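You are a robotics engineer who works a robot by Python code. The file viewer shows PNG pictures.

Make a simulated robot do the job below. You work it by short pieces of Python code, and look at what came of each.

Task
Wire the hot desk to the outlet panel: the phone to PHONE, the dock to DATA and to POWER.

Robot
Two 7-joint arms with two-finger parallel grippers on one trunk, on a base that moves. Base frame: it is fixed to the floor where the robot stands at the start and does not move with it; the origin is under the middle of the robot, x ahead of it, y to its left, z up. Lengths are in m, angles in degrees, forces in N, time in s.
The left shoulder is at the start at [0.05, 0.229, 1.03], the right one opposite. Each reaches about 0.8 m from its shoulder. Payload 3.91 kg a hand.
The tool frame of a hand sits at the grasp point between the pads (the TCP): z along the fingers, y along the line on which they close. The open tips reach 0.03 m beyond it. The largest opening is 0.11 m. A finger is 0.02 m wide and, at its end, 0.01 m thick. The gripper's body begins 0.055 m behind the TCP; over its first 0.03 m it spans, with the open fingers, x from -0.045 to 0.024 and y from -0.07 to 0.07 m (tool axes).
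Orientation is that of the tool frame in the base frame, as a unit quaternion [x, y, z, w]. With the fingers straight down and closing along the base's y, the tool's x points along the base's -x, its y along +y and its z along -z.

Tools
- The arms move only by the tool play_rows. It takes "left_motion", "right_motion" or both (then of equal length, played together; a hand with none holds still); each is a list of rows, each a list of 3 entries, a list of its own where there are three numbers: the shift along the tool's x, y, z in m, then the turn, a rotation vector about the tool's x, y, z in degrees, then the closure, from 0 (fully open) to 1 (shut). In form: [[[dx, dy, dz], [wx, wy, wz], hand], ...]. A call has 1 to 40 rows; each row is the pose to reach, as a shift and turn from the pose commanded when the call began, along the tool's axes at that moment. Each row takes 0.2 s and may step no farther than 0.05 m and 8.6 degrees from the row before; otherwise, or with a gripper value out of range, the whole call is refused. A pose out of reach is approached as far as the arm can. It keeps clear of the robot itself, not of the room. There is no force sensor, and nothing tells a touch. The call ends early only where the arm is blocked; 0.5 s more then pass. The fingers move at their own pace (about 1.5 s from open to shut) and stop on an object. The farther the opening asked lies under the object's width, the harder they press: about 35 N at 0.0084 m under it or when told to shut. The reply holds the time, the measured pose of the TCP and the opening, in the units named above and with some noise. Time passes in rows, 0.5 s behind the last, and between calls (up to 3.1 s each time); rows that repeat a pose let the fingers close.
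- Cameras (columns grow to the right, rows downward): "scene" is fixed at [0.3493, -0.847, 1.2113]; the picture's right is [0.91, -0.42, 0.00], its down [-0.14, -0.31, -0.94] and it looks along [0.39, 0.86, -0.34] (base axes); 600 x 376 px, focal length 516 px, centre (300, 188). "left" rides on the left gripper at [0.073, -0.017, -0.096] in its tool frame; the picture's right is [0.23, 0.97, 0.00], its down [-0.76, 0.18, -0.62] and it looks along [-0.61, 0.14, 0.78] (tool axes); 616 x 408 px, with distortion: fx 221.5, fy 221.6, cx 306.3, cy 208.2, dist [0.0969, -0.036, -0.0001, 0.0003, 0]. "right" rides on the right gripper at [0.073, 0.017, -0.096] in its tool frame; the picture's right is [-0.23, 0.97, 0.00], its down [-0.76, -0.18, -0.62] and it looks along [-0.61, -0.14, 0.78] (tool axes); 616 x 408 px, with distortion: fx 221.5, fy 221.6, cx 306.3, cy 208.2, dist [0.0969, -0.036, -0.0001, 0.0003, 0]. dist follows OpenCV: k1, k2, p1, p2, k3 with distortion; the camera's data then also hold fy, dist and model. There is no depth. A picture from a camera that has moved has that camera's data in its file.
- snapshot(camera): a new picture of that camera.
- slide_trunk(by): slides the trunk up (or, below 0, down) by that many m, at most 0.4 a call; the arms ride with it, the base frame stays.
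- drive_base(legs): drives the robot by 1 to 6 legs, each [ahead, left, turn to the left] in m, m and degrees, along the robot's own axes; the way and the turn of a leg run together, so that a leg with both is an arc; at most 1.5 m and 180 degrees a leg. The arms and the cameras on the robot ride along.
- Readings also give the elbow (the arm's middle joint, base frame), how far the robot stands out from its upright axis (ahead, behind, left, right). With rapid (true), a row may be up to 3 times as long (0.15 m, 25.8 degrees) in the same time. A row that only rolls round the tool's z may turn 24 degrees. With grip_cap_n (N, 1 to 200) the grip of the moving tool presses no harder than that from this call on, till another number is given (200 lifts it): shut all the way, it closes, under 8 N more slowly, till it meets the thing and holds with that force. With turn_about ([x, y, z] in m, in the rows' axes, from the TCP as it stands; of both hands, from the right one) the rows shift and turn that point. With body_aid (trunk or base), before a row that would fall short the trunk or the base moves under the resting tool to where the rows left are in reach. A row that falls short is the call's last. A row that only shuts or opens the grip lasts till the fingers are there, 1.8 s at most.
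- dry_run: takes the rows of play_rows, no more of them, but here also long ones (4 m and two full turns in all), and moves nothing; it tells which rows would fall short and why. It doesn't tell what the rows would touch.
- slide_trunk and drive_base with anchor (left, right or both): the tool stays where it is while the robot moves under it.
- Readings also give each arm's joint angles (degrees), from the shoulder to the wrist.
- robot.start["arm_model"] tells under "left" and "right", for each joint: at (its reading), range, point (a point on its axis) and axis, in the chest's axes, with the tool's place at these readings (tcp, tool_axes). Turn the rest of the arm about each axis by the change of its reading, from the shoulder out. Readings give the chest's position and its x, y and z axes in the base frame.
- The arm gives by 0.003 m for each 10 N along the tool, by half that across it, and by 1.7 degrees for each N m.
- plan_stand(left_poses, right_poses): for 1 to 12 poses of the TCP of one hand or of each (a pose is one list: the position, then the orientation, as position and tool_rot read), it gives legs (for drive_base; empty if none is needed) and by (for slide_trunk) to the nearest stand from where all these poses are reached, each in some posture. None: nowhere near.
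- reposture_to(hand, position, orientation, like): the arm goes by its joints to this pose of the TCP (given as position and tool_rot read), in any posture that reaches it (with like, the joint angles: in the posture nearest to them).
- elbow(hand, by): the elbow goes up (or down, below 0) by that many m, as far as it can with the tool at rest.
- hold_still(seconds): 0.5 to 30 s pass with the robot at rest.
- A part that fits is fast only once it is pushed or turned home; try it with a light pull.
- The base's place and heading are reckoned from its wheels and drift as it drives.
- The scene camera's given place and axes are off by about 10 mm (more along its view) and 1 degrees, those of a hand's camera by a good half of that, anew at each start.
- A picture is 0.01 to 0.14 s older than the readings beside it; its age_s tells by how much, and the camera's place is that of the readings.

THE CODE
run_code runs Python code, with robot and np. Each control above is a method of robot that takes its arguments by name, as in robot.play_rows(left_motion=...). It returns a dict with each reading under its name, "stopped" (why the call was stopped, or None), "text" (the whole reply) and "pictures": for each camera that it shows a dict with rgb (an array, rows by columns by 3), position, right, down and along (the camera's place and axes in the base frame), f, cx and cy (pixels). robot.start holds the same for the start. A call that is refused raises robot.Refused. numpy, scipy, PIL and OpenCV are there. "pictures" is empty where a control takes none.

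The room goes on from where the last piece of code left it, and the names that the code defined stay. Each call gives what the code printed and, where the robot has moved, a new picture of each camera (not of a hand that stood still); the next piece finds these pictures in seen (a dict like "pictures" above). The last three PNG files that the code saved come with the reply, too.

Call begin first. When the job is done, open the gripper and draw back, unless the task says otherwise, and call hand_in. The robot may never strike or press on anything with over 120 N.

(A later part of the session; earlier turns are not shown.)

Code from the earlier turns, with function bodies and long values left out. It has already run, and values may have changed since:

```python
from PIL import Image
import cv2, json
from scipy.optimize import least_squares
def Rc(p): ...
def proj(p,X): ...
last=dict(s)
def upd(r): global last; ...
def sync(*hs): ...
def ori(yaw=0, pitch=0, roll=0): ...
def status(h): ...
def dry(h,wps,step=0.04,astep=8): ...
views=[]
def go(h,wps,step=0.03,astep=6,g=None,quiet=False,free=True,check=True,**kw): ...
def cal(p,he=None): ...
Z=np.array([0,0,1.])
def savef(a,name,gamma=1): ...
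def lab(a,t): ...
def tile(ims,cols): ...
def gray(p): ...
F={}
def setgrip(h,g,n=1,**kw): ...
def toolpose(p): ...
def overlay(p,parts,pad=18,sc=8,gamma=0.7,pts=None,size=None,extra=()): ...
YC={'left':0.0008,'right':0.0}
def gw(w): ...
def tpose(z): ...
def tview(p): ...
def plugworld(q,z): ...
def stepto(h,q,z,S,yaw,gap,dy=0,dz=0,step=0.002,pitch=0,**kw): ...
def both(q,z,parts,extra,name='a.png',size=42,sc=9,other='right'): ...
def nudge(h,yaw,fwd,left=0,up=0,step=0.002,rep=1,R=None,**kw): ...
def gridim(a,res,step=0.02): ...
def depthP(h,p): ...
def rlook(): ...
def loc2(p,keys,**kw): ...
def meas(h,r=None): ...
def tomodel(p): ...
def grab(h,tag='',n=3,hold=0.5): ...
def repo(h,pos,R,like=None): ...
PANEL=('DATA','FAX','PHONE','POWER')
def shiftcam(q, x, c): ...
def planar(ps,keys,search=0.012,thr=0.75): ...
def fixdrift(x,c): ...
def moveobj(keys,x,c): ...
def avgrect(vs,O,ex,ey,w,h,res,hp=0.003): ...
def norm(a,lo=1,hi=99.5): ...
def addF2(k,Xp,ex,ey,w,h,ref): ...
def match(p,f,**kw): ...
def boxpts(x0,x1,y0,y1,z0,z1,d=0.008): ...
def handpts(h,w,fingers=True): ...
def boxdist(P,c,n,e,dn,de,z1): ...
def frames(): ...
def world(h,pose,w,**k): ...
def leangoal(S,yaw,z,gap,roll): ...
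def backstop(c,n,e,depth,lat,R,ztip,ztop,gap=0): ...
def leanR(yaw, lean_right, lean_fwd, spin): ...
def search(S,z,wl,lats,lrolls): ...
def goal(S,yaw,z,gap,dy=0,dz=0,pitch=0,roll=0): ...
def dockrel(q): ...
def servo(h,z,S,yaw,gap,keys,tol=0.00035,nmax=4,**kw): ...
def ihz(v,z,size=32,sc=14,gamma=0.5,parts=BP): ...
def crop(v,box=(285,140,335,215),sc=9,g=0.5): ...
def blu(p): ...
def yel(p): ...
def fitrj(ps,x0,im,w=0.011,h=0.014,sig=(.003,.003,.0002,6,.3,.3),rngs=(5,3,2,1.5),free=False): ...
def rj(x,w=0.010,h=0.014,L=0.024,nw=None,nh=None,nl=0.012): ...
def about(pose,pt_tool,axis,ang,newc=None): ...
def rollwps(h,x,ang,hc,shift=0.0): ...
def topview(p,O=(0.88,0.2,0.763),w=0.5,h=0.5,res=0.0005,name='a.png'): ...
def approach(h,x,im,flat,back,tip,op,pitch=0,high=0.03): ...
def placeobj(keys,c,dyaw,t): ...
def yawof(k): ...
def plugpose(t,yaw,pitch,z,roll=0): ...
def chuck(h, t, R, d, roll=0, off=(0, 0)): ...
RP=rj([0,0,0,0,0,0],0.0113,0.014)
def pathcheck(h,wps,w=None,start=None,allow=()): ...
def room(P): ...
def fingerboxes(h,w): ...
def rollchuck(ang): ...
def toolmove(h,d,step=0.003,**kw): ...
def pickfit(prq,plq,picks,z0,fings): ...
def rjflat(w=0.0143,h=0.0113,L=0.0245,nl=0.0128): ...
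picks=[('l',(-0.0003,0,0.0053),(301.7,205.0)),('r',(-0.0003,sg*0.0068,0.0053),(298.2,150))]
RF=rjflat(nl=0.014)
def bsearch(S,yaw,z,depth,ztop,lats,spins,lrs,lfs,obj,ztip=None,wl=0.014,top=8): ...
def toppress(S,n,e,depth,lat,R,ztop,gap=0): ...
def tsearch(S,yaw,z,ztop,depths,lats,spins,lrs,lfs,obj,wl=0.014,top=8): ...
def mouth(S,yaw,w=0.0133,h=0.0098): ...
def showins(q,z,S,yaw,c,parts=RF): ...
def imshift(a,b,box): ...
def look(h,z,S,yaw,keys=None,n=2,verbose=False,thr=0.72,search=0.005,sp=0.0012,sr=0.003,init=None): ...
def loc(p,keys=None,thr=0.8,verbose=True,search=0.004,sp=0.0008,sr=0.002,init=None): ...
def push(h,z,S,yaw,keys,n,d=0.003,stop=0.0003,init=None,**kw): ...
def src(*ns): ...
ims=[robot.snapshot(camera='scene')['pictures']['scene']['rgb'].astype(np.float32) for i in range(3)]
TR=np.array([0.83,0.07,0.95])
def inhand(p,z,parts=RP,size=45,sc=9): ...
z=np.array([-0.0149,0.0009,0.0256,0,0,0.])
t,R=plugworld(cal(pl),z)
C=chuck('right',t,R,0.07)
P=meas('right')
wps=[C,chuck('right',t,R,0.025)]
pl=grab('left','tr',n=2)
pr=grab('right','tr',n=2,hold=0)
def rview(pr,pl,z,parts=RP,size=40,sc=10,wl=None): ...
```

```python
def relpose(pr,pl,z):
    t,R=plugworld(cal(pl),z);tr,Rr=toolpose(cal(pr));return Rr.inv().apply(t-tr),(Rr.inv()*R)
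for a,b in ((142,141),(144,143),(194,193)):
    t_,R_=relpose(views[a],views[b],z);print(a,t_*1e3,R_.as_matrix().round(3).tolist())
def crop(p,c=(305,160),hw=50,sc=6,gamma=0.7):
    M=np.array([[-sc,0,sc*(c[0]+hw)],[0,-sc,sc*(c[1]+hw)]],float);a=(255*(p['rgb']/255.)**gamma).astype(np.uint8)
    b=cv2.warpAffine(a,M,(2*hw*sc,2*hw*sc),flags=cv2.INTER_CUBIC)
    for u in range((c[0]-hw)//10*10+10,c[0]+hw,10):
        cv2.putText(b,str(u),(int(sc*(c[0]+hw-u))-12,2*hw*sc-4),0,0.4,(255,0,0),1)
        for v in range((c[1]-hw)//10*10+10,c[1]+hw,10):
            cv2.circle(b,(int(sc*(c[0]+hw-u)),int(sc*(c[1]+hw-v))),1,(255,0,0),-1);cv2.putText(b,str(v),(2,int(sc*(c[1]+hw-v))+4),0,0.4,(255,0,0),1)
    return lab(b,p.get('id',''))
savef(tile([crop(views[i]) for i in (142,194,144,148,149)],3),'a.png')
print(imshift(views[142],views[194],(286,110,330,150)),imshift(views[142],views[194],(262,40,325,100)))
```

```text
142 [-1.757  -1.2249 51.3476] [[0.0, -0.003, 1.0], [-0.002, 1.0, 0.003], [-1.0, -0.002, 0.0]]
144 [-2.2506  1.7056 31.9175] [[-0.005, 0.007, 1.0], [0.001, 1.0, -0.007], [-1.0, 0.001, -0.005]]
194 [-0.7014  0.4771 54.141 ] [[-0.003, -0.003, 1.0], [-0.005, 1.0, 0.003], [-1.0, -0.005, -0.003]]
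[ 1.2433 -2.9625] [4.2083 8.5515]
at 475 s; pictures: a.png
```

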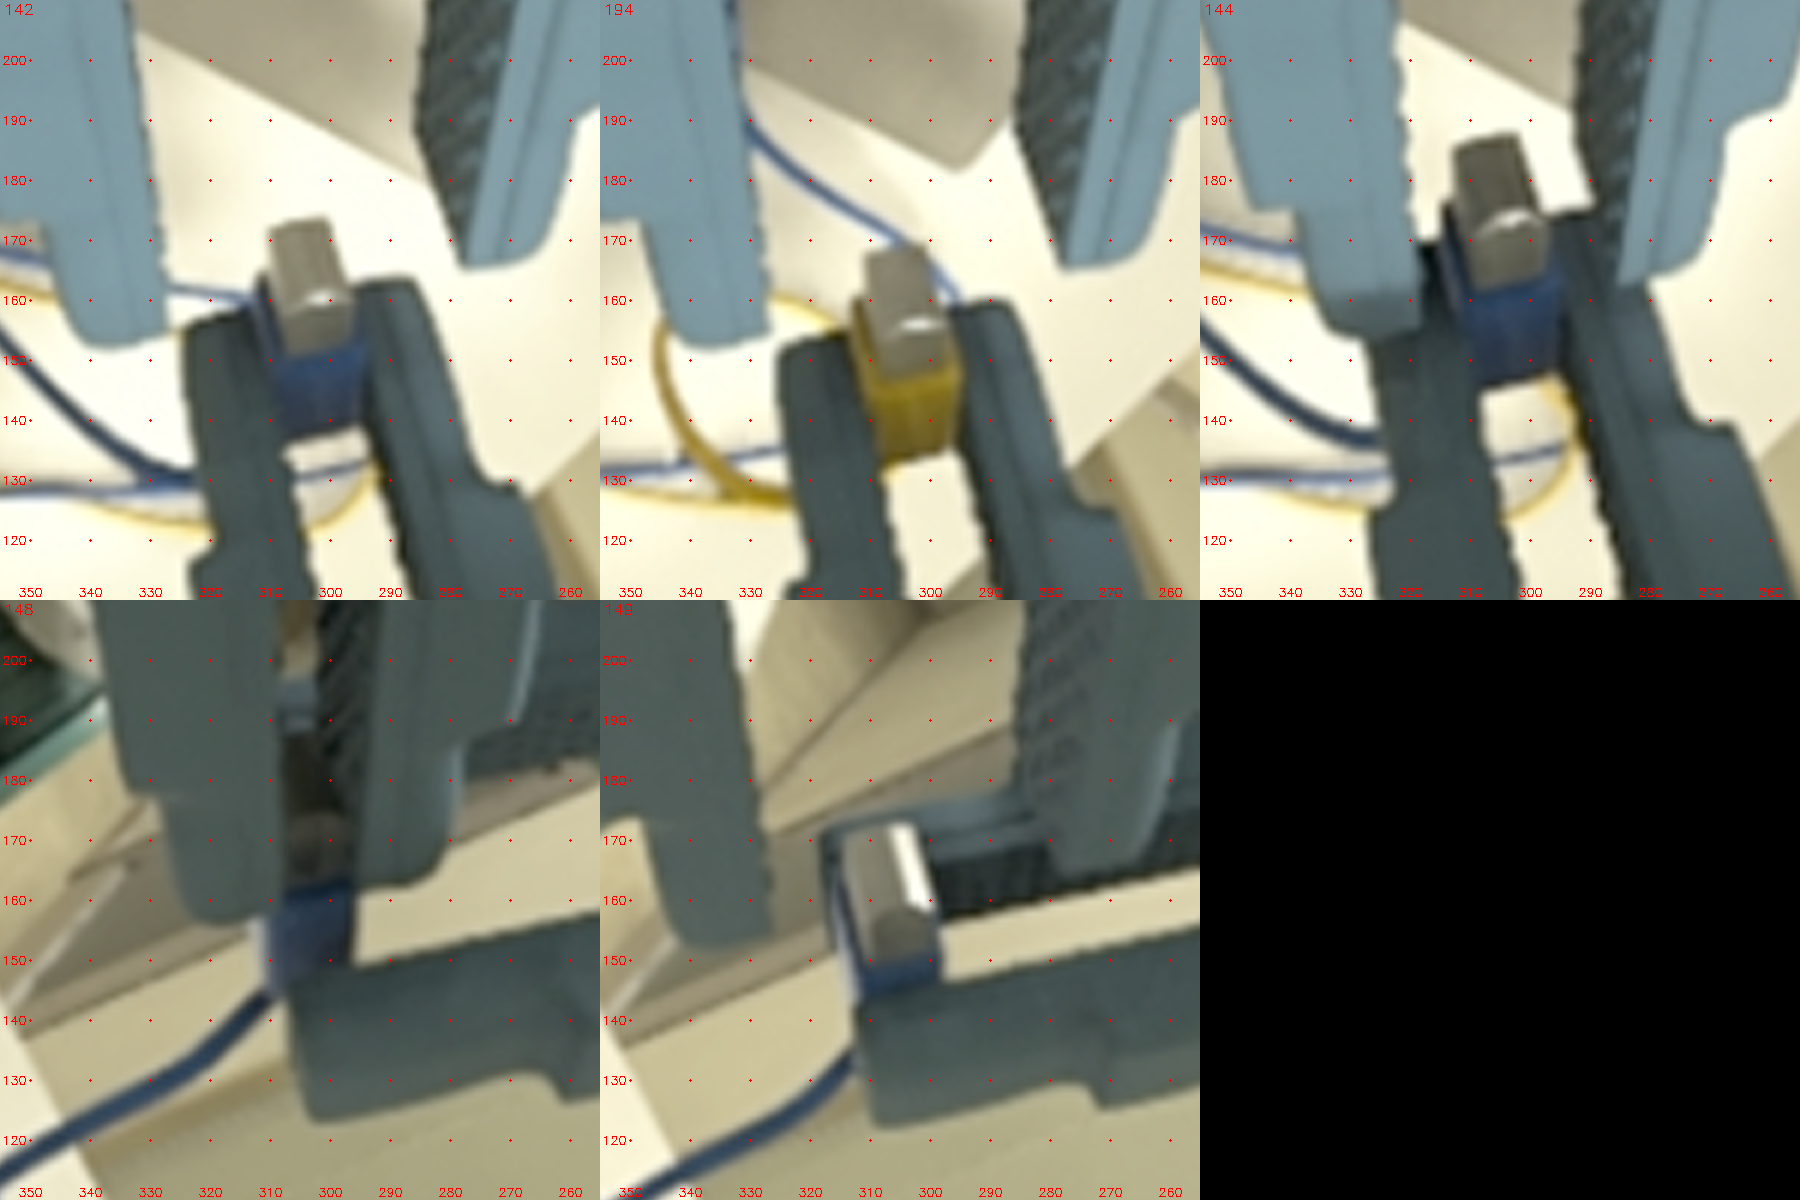

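```python
setgrip('right',gw(0.02))
toolmove('right',[0.0015,0.0003,0.0215],step=0.006)
pl=grab('left','tr',n=2);pr=grab('right','tr',n=2,hold=0)
print(relpose(pr,pl,z)[0]*1e3,imshift(views[144],pr,(288,125,318,168)))
savef(tile([crop(views[144]),crop(pr),crop(views[143],(305,190)),crop(pl,(305,190))],2),'a.png')
```

```text
right width 0.0199 None
[-3.7396 -0.7795 34.5004] [-0.9396 -0.282 ]
at 477 s; pictures: scene, right, a.png
```

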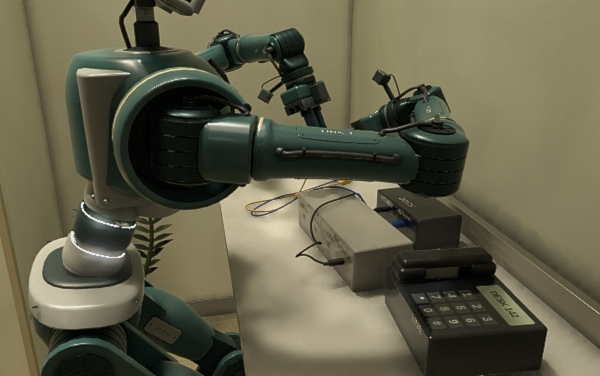

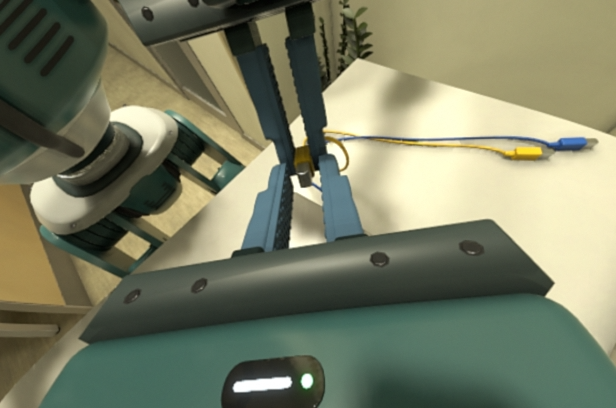

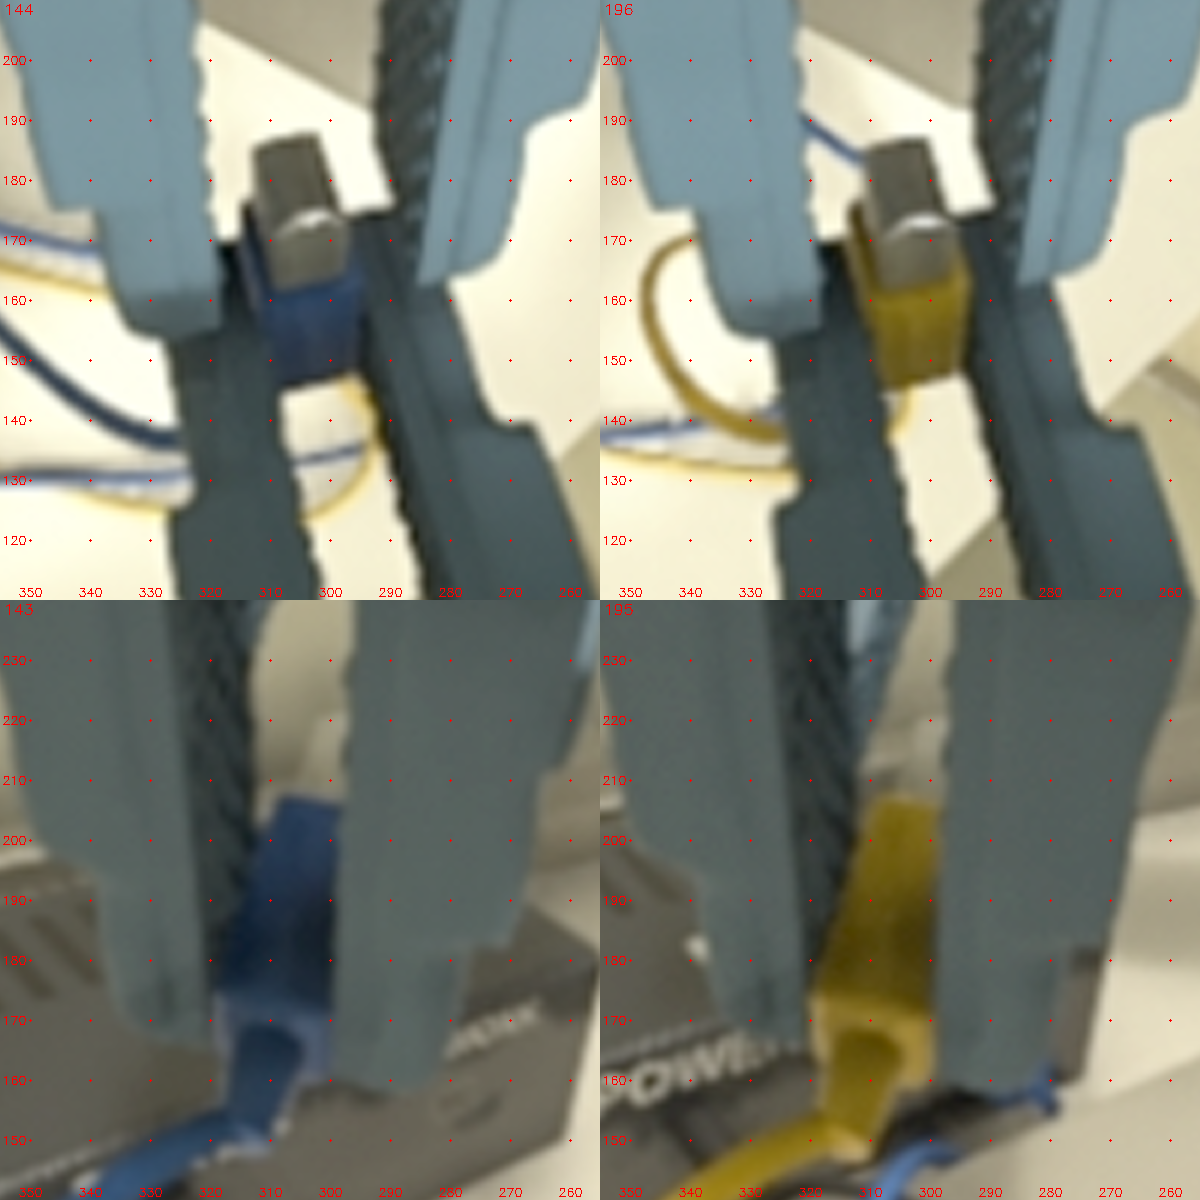

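```python
Image.fromarray(tile([crop(views[i],(295,95),85,5) for i in (144,196)],2)).save('a.png')
def fitshift(pa,pla,pb,zs=None):
    # translation of the left hand in the right camera between pa and pb, by photometric fit on the left fingers/hand
    qa=cal(pa);tl,Rl=toolpose(cal(pla));w=pla['w']
    # front (tool -x) faces of the left fingers, a little beyond their edges
    G=np.array([(-0.0097,YC['left']+sg*y,zz) for sg in(1,-1) for y in np.arange(w/2+0.001,w/2+0.019,0.0003) for zz in np.arange(-0.045,0.012,0.0005)])
    X=tl+Rl.apply(G);ua=proj(qa,X)
    from scipy.ndimage import map_coordinates as mc,gaussian_filter as gf
    A=np.clip(gf(gray(pa),0.7),0,110);B=np.clip(gf(gray(pb),0.7),0,110);a=mc(A,ua[:,::-1].T,order=1);tr,Rr=toolpose(qa)
    def f(x):
        u=proj(qa,X+Rr.apply(x[:3]));return (mc(B,u[:,::-1].T,order=1)*(1+x[3]*10)-a)
    s=least_squares(f,np.zeros(4),loss='soft_l1',f_scale=4,x_scale=1e-3,diff_step=None);return s.x[:3]*1e3,np.median(np.abs(s.fun))
print(fitshift(views[144],views[145],views[196]))
print(fitshift(views[142],views[141],views[194]))
```

```text
(array([-2.4979, -0.807 ,  4.5545]), np.float64(0.7213152026870162))
(array([1.7066, 1.0528, 1.6151]), np.float64(1.4282863489922164))
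at 477 s; pictures: a.png
```

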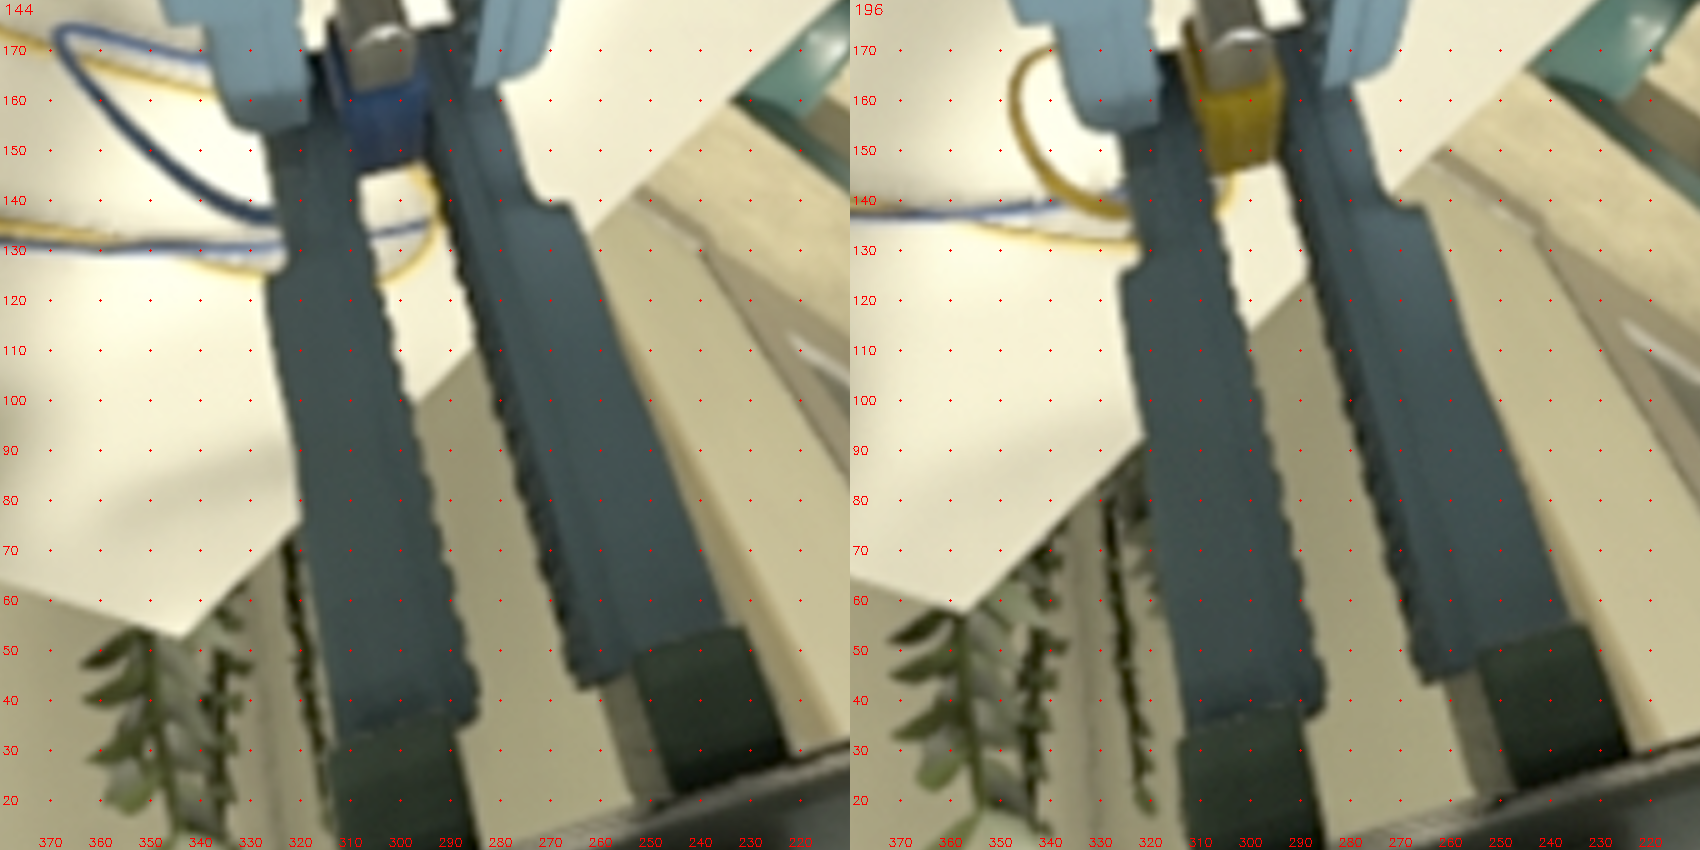

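```python
toolmove('right',[-0.001,-0.0003,0.002],step=0.003)
setgrip('right',1.0)
assert 0.005<last['right_grip_width']<0.009
setgrip('left',gw(0.028))
pl0=grab('left','tr',n=2)
rollchuck(-90)
pl=grab('left','tr',n=2);pr=grab('right','tr',n=2,hold=0)
savef(tile([crop(views[145],(305,190)),crop(views[146],(305,190)),crop(views[147],(305,190)),crop(pl0,(305,190)),crop(pl,(305,190)),crop(pr)],3),'a.png')
```

```text
right width 0.007 None
left width 0.0276 None
right t 483.8 pos [0.8475 0.0472 0.96  ] err mm [ 1.2 -0.9 -1. ] rot err [ 0.1 -0.  -0.3] w 0.007 J [100.1, 20.3, -106.6, 83.2, -10.8, 66.0, -2.4]
at 484 s; pictures: scene, right, left, a.png
```

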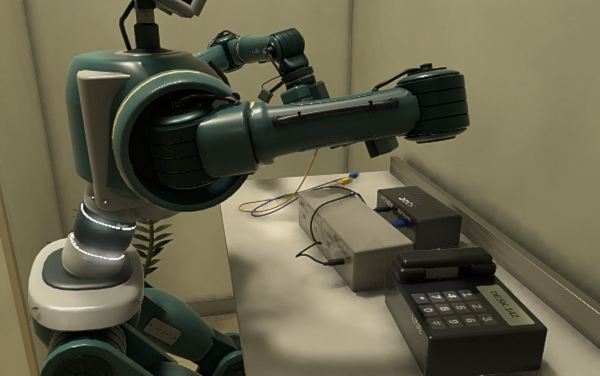

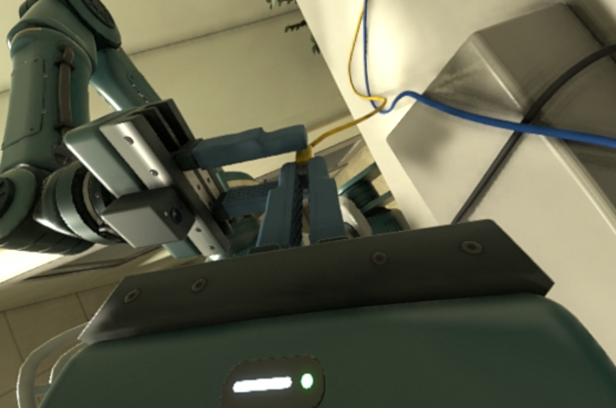

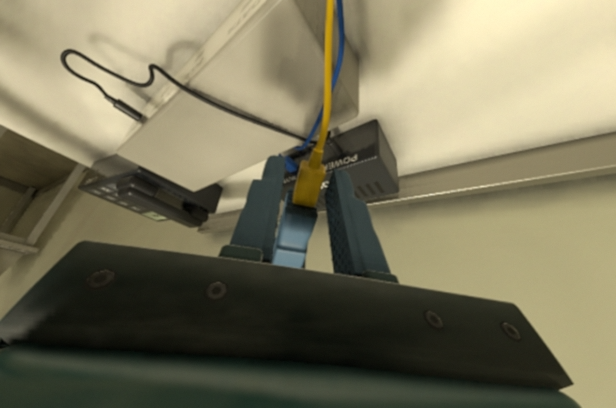

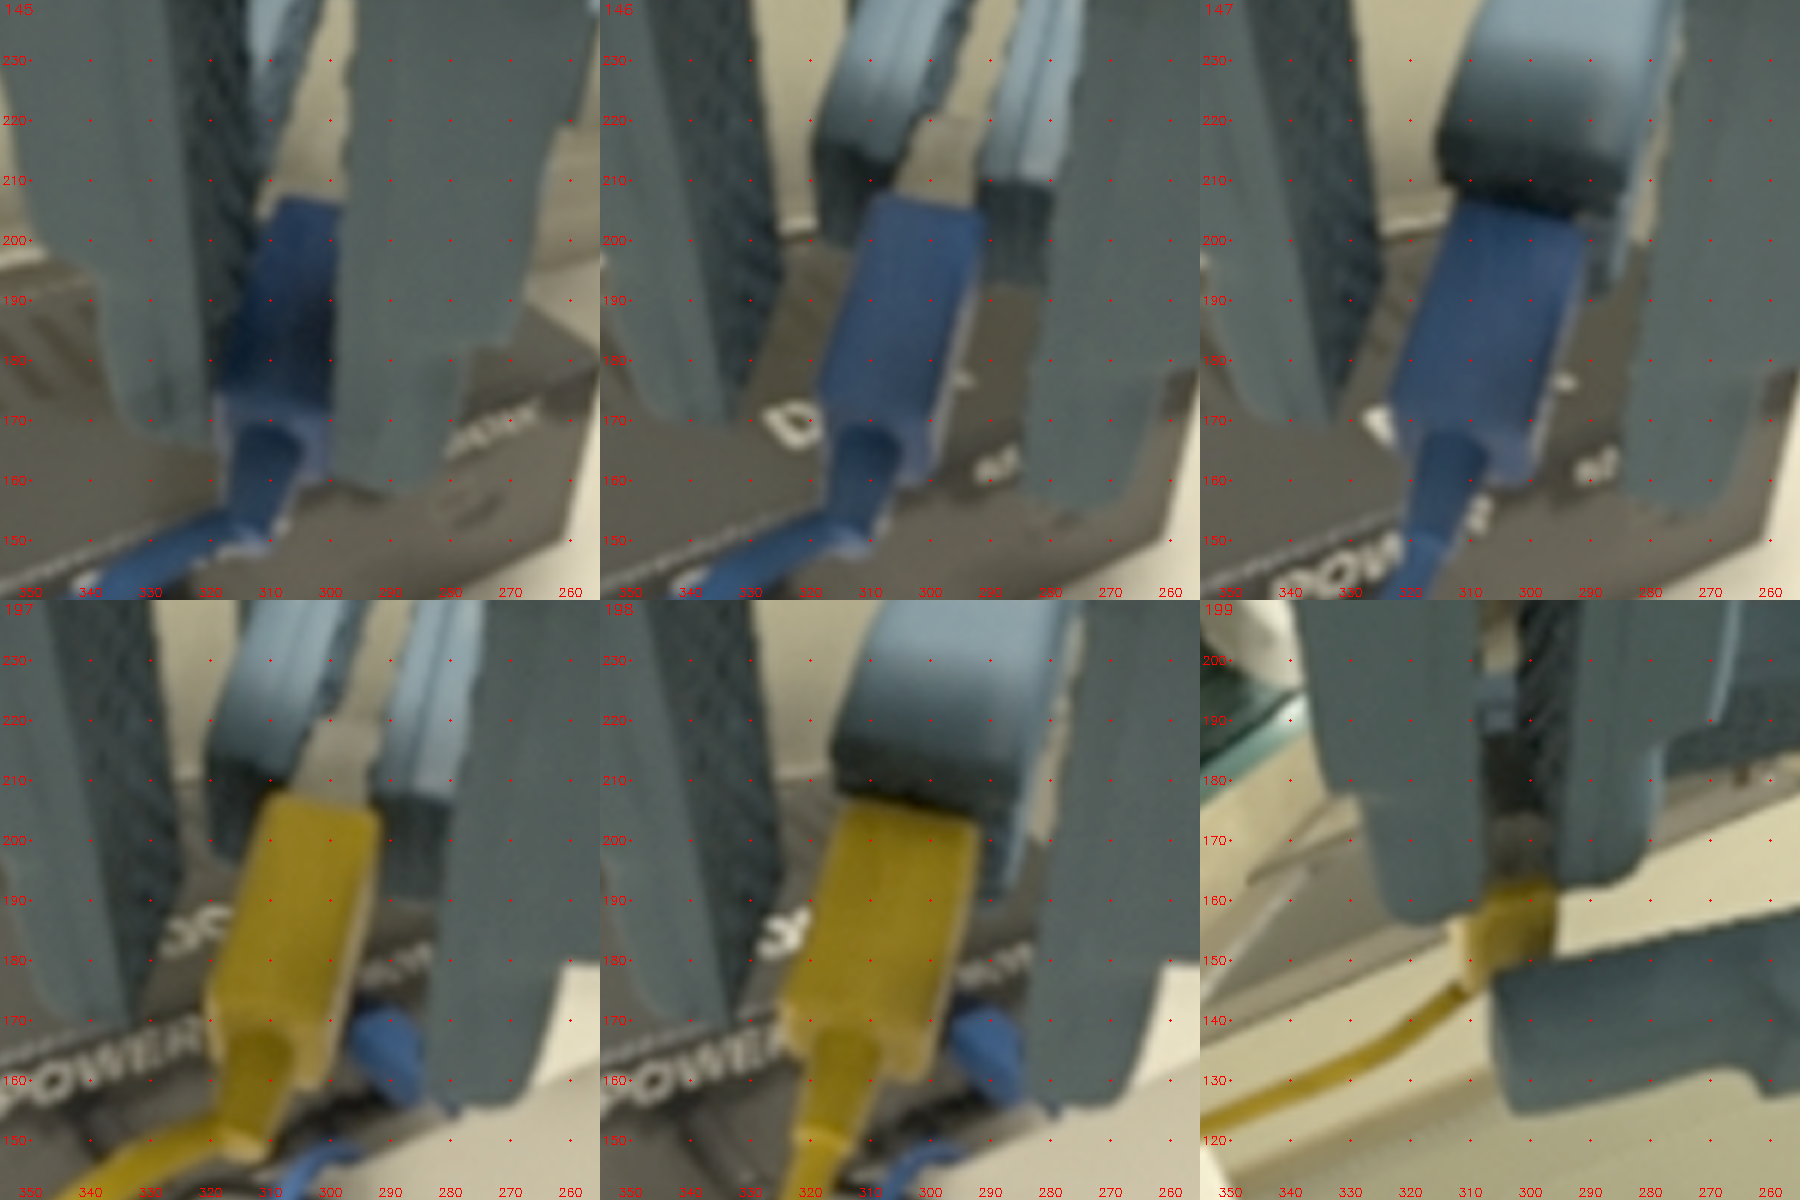

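```python
toolmove('left',[0,0.0016,0.002])
setgrip('left',1.0)
assert 0.012<last['left_grip_width']<0.0155
setgrip('right',gw(0.03))
toolmove('right',[0,0,-0.02],step=0.006)
pl=grab('left','tr',n=3);pr=grab('right','tr',n=2,hold=0)
zf=np.array([-0.0140,0.0009,0.0240,0,0,0.])
savef(tile([crop(views[150],(305,190)),crop(pl,(305,190)),inhand(pl,zf,RF,50,6),crop(views[149]),crop(pr),rview(pr,pl,zf,RF,50,6)],3),'a.png')
```

```text
left width 0.0138 None
right width 0.0298 None
at 488 s; pictures: scene, right, left, a.png
```

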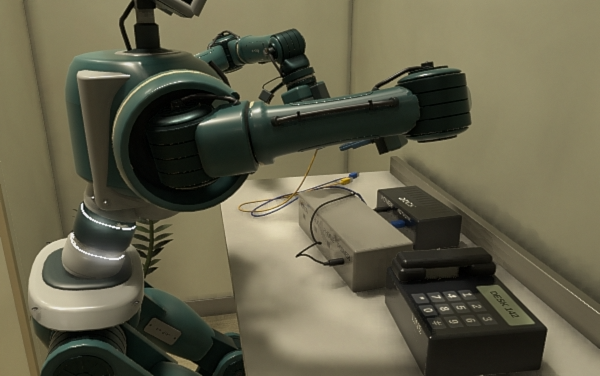

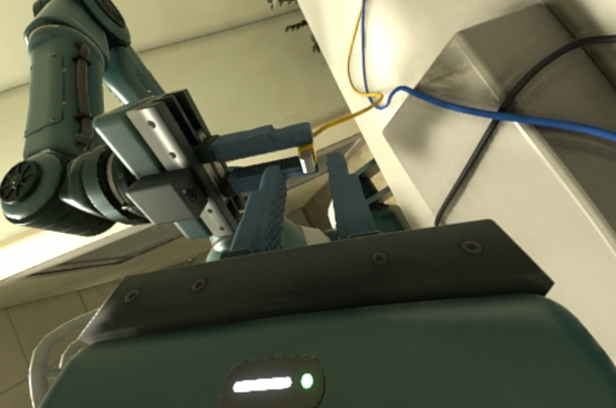

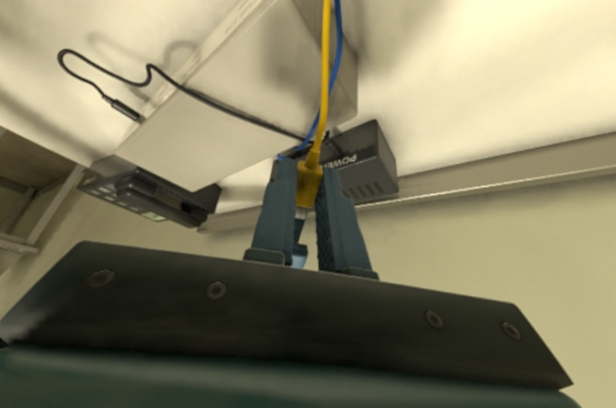

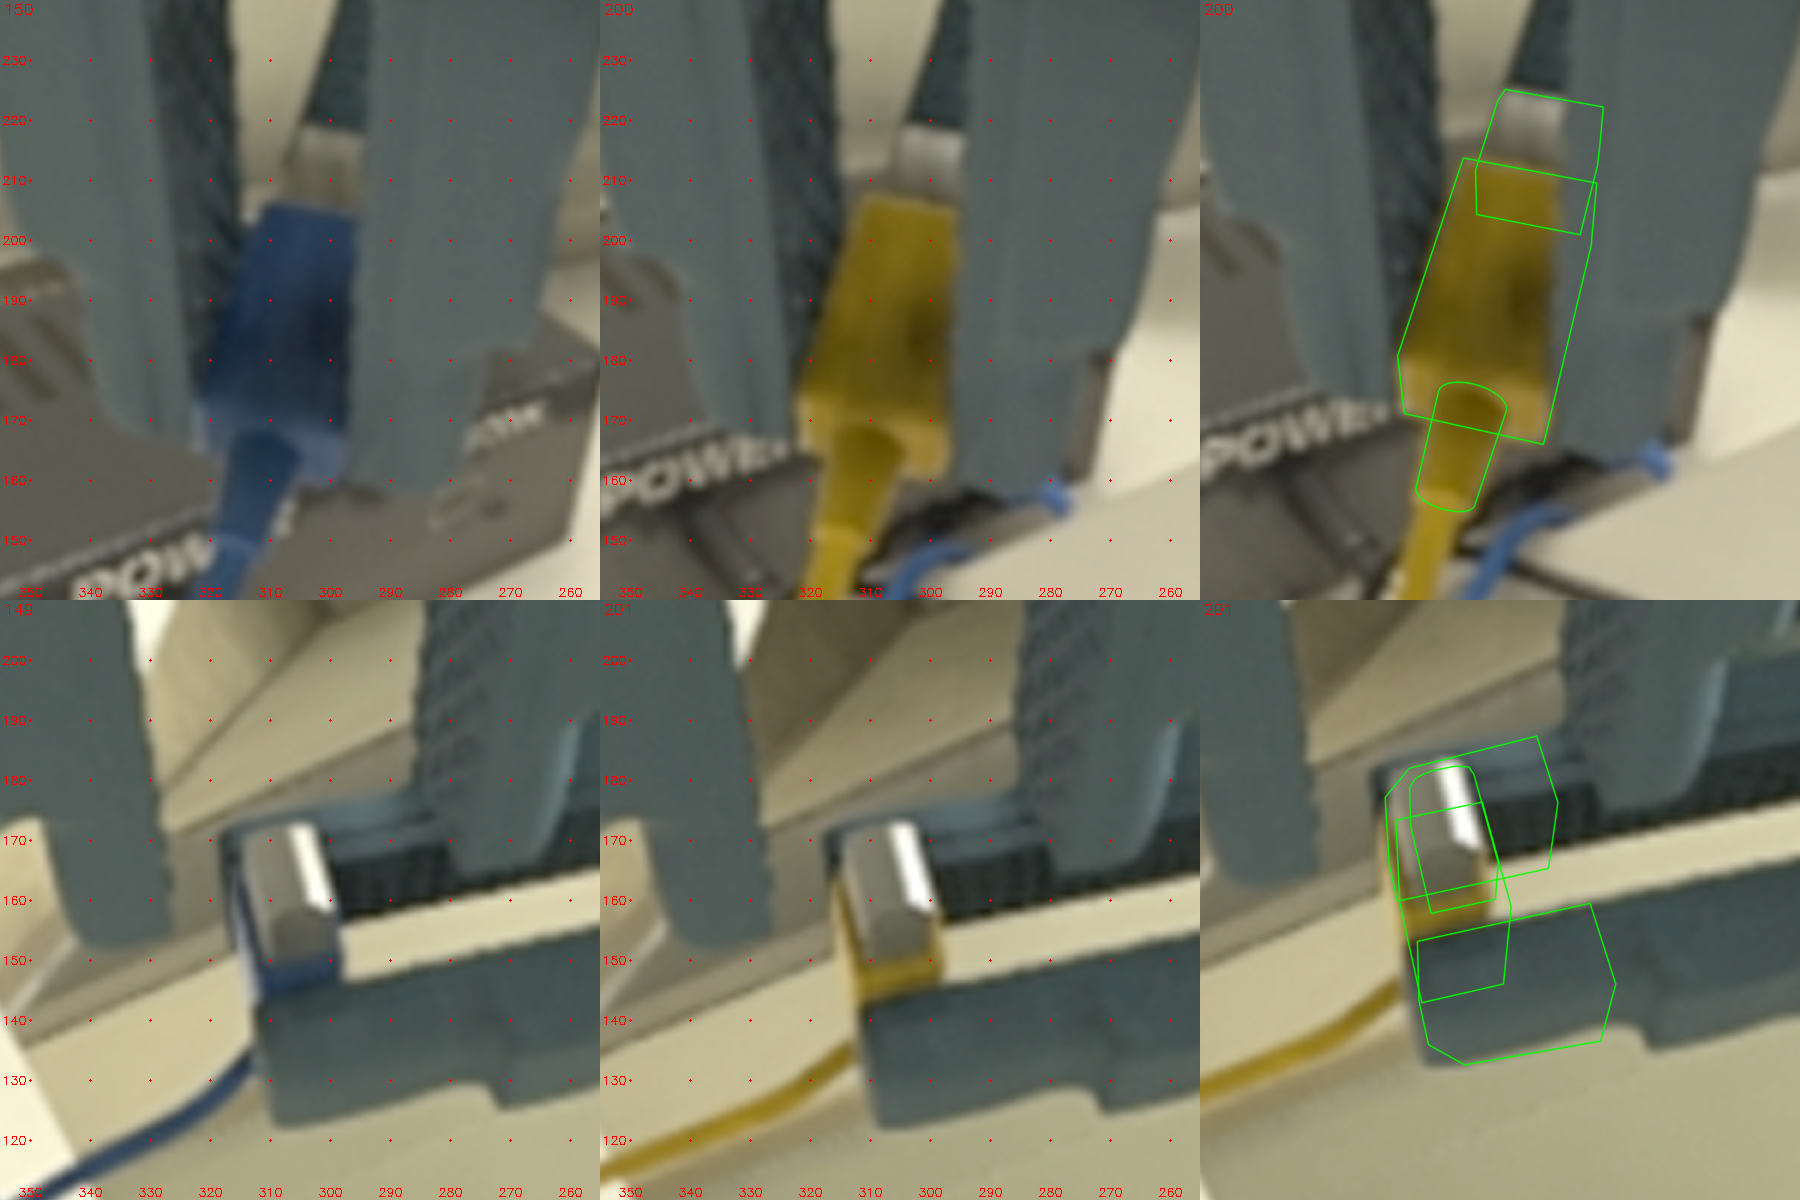

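```python
zf=np.array([-0.0141,0.0009,0.0238,0,0,0.])
for v in views:
    if v['hand']=='right' and v['id']<114 and v['id']>60: print(v['id'],v['tag'],v['tp'].round(3),v['J'])
for v in views[95:114]:
    if v['hand']=='left': print(v['id'],v['tag'],v['tp'].round(3),v['J'])
P=meas('right');wps=[(P[0]+P[1].apply([0,0,-0.04]),P[1]),(P[0]+P[1].apply([0,0,-0.04])+np.array([-0.03,-0.12,0.02]),P[1])]
pathcheck('right',wps);go('right',wps,step=0.03)
print(yawof('PHONE_S'),F['PHONE_S']['X'])
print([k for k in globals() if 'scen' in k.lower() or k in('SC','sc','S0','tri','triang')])
```

```text
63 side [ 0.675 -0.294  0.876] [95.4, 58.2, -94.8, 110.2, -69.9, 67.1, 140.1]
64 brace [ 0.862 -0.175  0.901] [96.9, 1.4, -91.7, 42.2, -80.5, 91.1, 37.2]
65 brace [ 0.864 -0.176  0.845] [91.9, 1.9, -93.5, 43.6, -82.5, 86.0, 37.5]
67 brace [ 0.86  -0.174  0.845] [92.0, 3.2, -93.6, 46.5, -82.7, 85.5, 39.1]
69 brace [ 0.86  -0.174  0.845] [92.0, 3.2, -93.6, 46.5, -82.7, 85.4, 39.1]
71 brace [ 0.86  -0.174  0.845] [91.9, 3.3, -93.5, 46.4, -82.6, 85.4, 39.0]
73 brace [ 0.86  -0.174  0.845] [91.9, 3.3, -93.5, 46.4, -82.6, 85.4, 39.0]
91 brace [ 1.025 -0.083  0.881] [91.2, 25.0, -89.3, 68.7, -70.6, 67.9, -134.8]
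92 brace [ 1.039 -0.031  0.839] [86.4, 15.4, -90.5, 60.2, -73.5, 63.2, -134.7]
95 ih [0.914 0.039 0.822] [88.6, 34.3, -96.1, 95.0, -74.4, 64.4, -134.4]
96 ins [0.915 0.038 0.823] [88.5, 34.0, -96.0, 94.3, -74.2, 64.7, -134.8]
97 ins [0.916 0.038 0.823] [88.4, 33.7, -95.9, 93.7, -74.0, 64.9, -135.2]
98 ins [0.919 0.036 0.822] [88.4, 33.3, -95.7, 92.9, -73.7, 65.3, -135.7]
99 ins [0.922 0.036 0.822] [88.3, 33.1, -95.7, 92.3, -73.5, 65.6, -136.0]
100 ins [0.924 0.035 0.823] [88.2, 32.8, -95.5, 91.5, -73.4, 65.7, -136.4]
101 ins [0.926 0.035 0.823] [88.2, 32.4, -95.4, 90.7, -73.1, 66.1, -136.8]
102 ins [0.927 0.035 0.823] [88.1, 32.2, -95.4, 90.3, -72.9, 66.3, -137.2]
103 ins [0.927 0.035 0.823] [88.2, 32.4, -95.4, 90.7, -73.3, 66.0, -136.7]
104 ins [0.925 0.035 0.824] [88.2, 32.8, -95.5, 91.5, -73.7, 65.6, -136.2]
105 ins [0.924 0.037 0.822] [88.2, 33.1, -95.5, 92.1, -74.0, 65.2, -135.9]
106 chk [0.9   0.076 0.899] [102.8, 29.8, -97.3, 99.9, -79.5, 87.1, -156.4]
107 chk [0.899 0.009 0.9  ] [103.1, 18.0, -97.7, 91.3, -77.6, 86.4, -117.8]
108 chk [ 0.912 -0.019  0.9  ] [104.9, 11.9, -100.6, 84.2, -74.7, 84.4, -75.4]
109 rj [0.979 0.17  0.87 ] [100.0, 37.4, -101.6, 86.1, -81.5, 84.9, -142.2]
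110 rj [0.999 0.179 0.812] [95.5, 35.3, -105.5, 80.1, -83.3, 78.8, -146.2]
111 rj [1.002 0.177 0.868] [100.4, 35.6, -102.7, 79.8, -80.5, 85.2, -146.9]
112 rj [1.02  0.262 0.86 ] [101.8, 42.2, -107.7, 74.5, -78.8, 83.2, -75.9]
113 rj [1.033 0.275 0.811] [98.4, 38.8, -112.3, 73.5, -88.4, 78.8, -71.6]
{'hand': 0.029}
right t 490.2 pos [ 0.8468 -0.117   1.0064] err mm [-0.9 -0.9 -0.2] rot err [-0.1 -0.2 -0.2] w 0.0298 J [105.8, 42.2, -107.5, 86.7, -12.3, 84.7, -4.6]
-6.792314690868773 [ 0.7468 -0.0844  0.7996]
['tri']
at 490 s; pictures: scene, right
```

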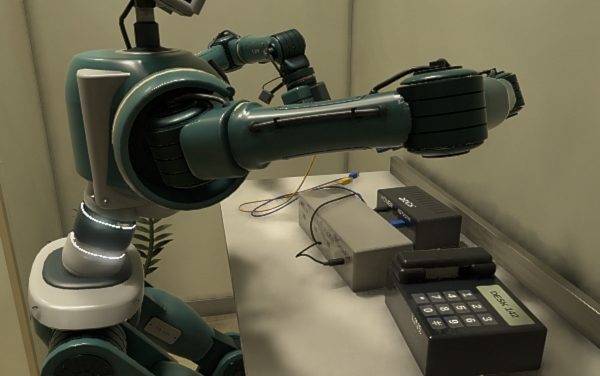

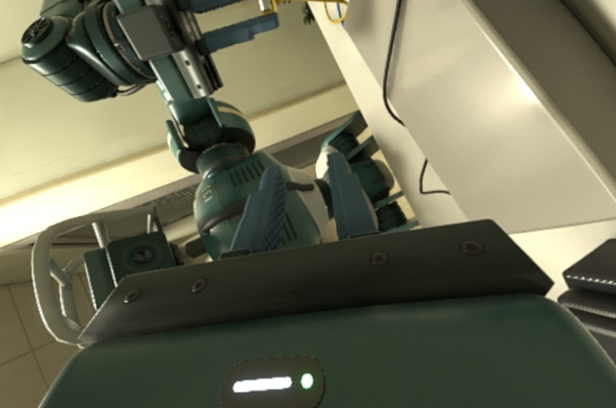

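```python
yawP=yawof('PHONE_S')
setgrip('right',1.0)
wps=[(np.array([0.85,-0.20,0.99]),ori(yawP+180,0,-5))];pathcheck('right',wps);go('right',wps,step=0.03,astep=6)
wps=[plugpose([0.835,0.08,0.92],yawP,0,zf)];pathcheck('left',wps);go('left',wps,step=0.02,astep=6)
def driveto(x,y,hd,**kw):
    bx,by,bh=last['robot x, y, heading'];a=np.radians(bh);d=np.array([x-bx,y-by])
    leg=[float(d@[np.cos(a),np.sin(a)]),float(d@[-np.sin(a),np.cos(a)]),float(hd-bh)];print('leg',np.round(leg,3))
    r=upd(robot.drive_base(legs=[leg],**kw));print(r['stopped'],r['robot x, y, heading']);sync();status('left');status('right');return r
r=driveto(0.30,-0.02,-7)
p1=grab('left','pan',n=2)
Image.fromarray(cv2.resize(p1['rgb'][::-1,::-1],None,fx=2.5,fy=2.5,interpolation=cv2.INTER_CUBIC)).save('a.png')
```

```text
right width 0.0001 None
right t 494.0 pos [ 0.8519 -0.2018  0.9891] err mm [ 1.9 -1.8 -0.9] rot err [0.4 0.  0. ] w 0.0001 J [136.2, 42.8, -125.3, 107.8, -56.0, 76.4, 54.0]
left t 496.4 pos [0.8208 0.0807 0.9442] err mm [-0.1 -0.   0.4] rot err [-0.  -0.1  0. ] w 0.0138 J [106.6, 34.2, -92.1, 116.1, -74.7, 90.5, -100.9]
leg [-0.146 -0.044 -2.9  ]
None [0.2941, -0.0106, -7.4]
left t 498.1 pos [0.6713 0.0303 0.9443] err mm [0. 0. 0.] rot err [0. 0. 0.] w 0.0138 J [106.6, 34.4, -92.1, 116.2, -74.8, 90.4, -101.0]
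right t 498.1 pos [ 0.6854 -0.2523  0.9893] err mm [0. 0. 0.] rot err [0. 0. 0.] w 0.0001 J [136.4, 42.4, -125.2, 107.5, -55.8, 76.8, 53.9]
at 499 s; pictures: scene, right, left, a.png
```

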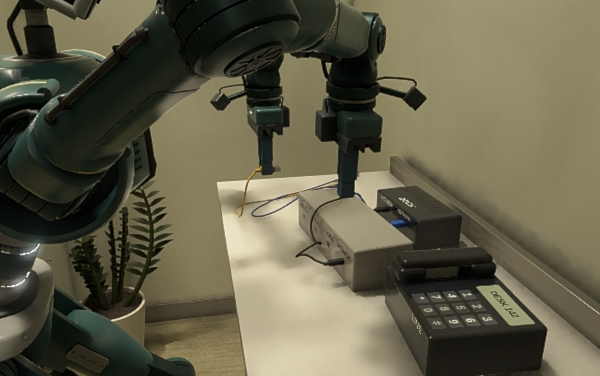

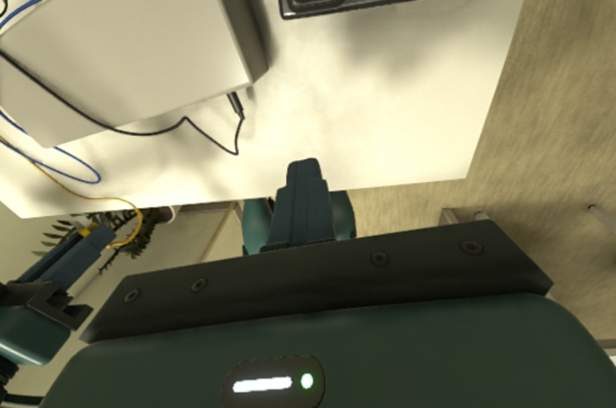

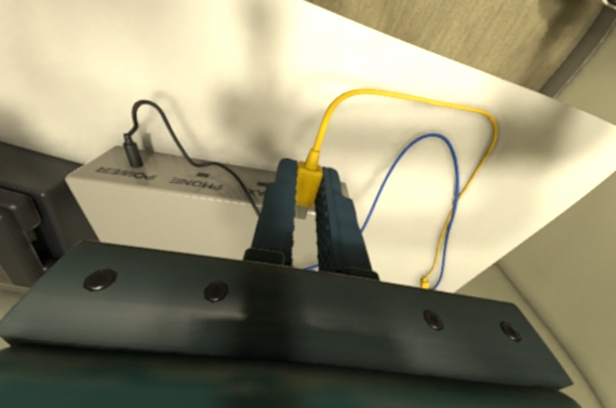

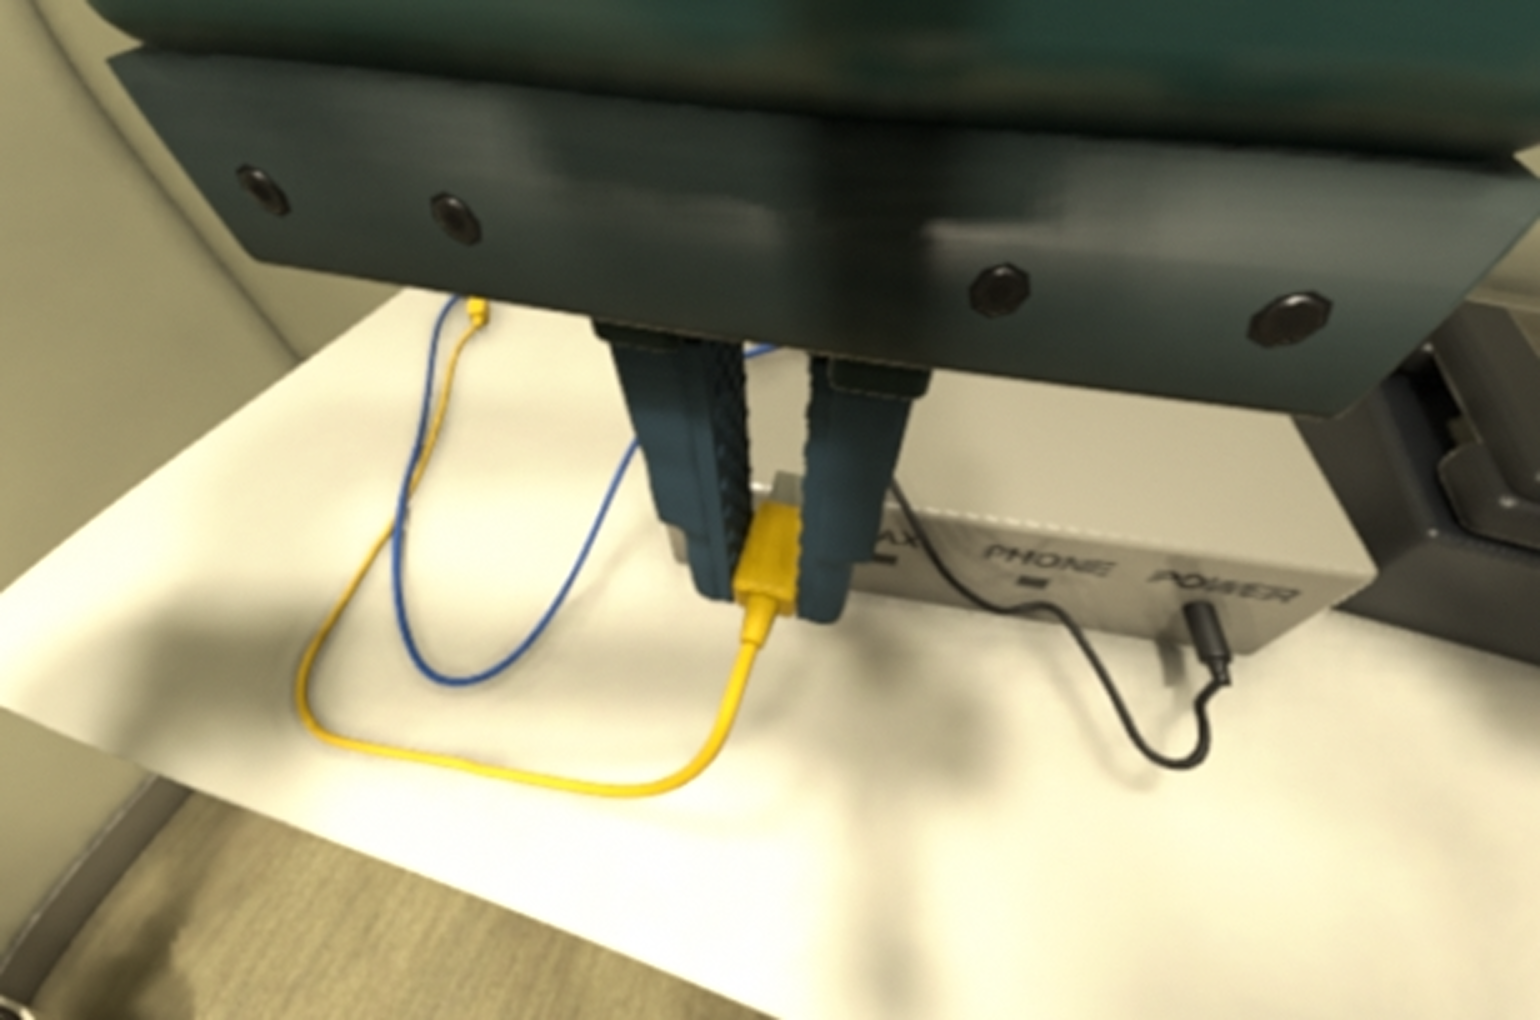

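```python
pr1=grab('right','pan',n=2,hold=0)
wps=[plugpose([0.675,0.0,0.875],yawP,0,zf)];pathcheck('left',wps);go('left',wps,step=0.02)
p2=grab('left','pan',n=2)
wps=[plugpose([0.66,-0.045,0.87],yawP-12,0,zf)];pathcheck('left',wps);go('left',wps,step=0.02)
p3=grab('left','pan',n=2)
x,c=planar([p1,p2,p3],PANEL,search=0.016)
savef(tile([cv2.resize(p['rgb'][::-1,::-1],None,fx=1.6,fy=1.6,interpolation=cv2.INTER_CUBIC) for p in (p2,p3)],2),'a.png')
```

```text
left t 500.2 pos [0.6612 0.0014 0.8993] err mm [0.3 0.6 0.5] rot err [-0.  -0.2  0.2] w 0.0138 J [102.0, 28.9, -95.4, 116.1, -80.5, 85.9, -92.9]
left t 501.7 pos [ 0.6463 -0.041   0.893 ] err mm [-0.1  0.3 -0.8] rot err [-0.1  0.  -0.3] w 0.0138 J [100.4, 20.5, -94.3, 112.5, -81.2, 85.6, -100.5]
n 11 camera shift mm [2.24 3.85 0.28] yaw -0.29 med px 0.056
at 502 s; pictures: scene, left, a.png
```

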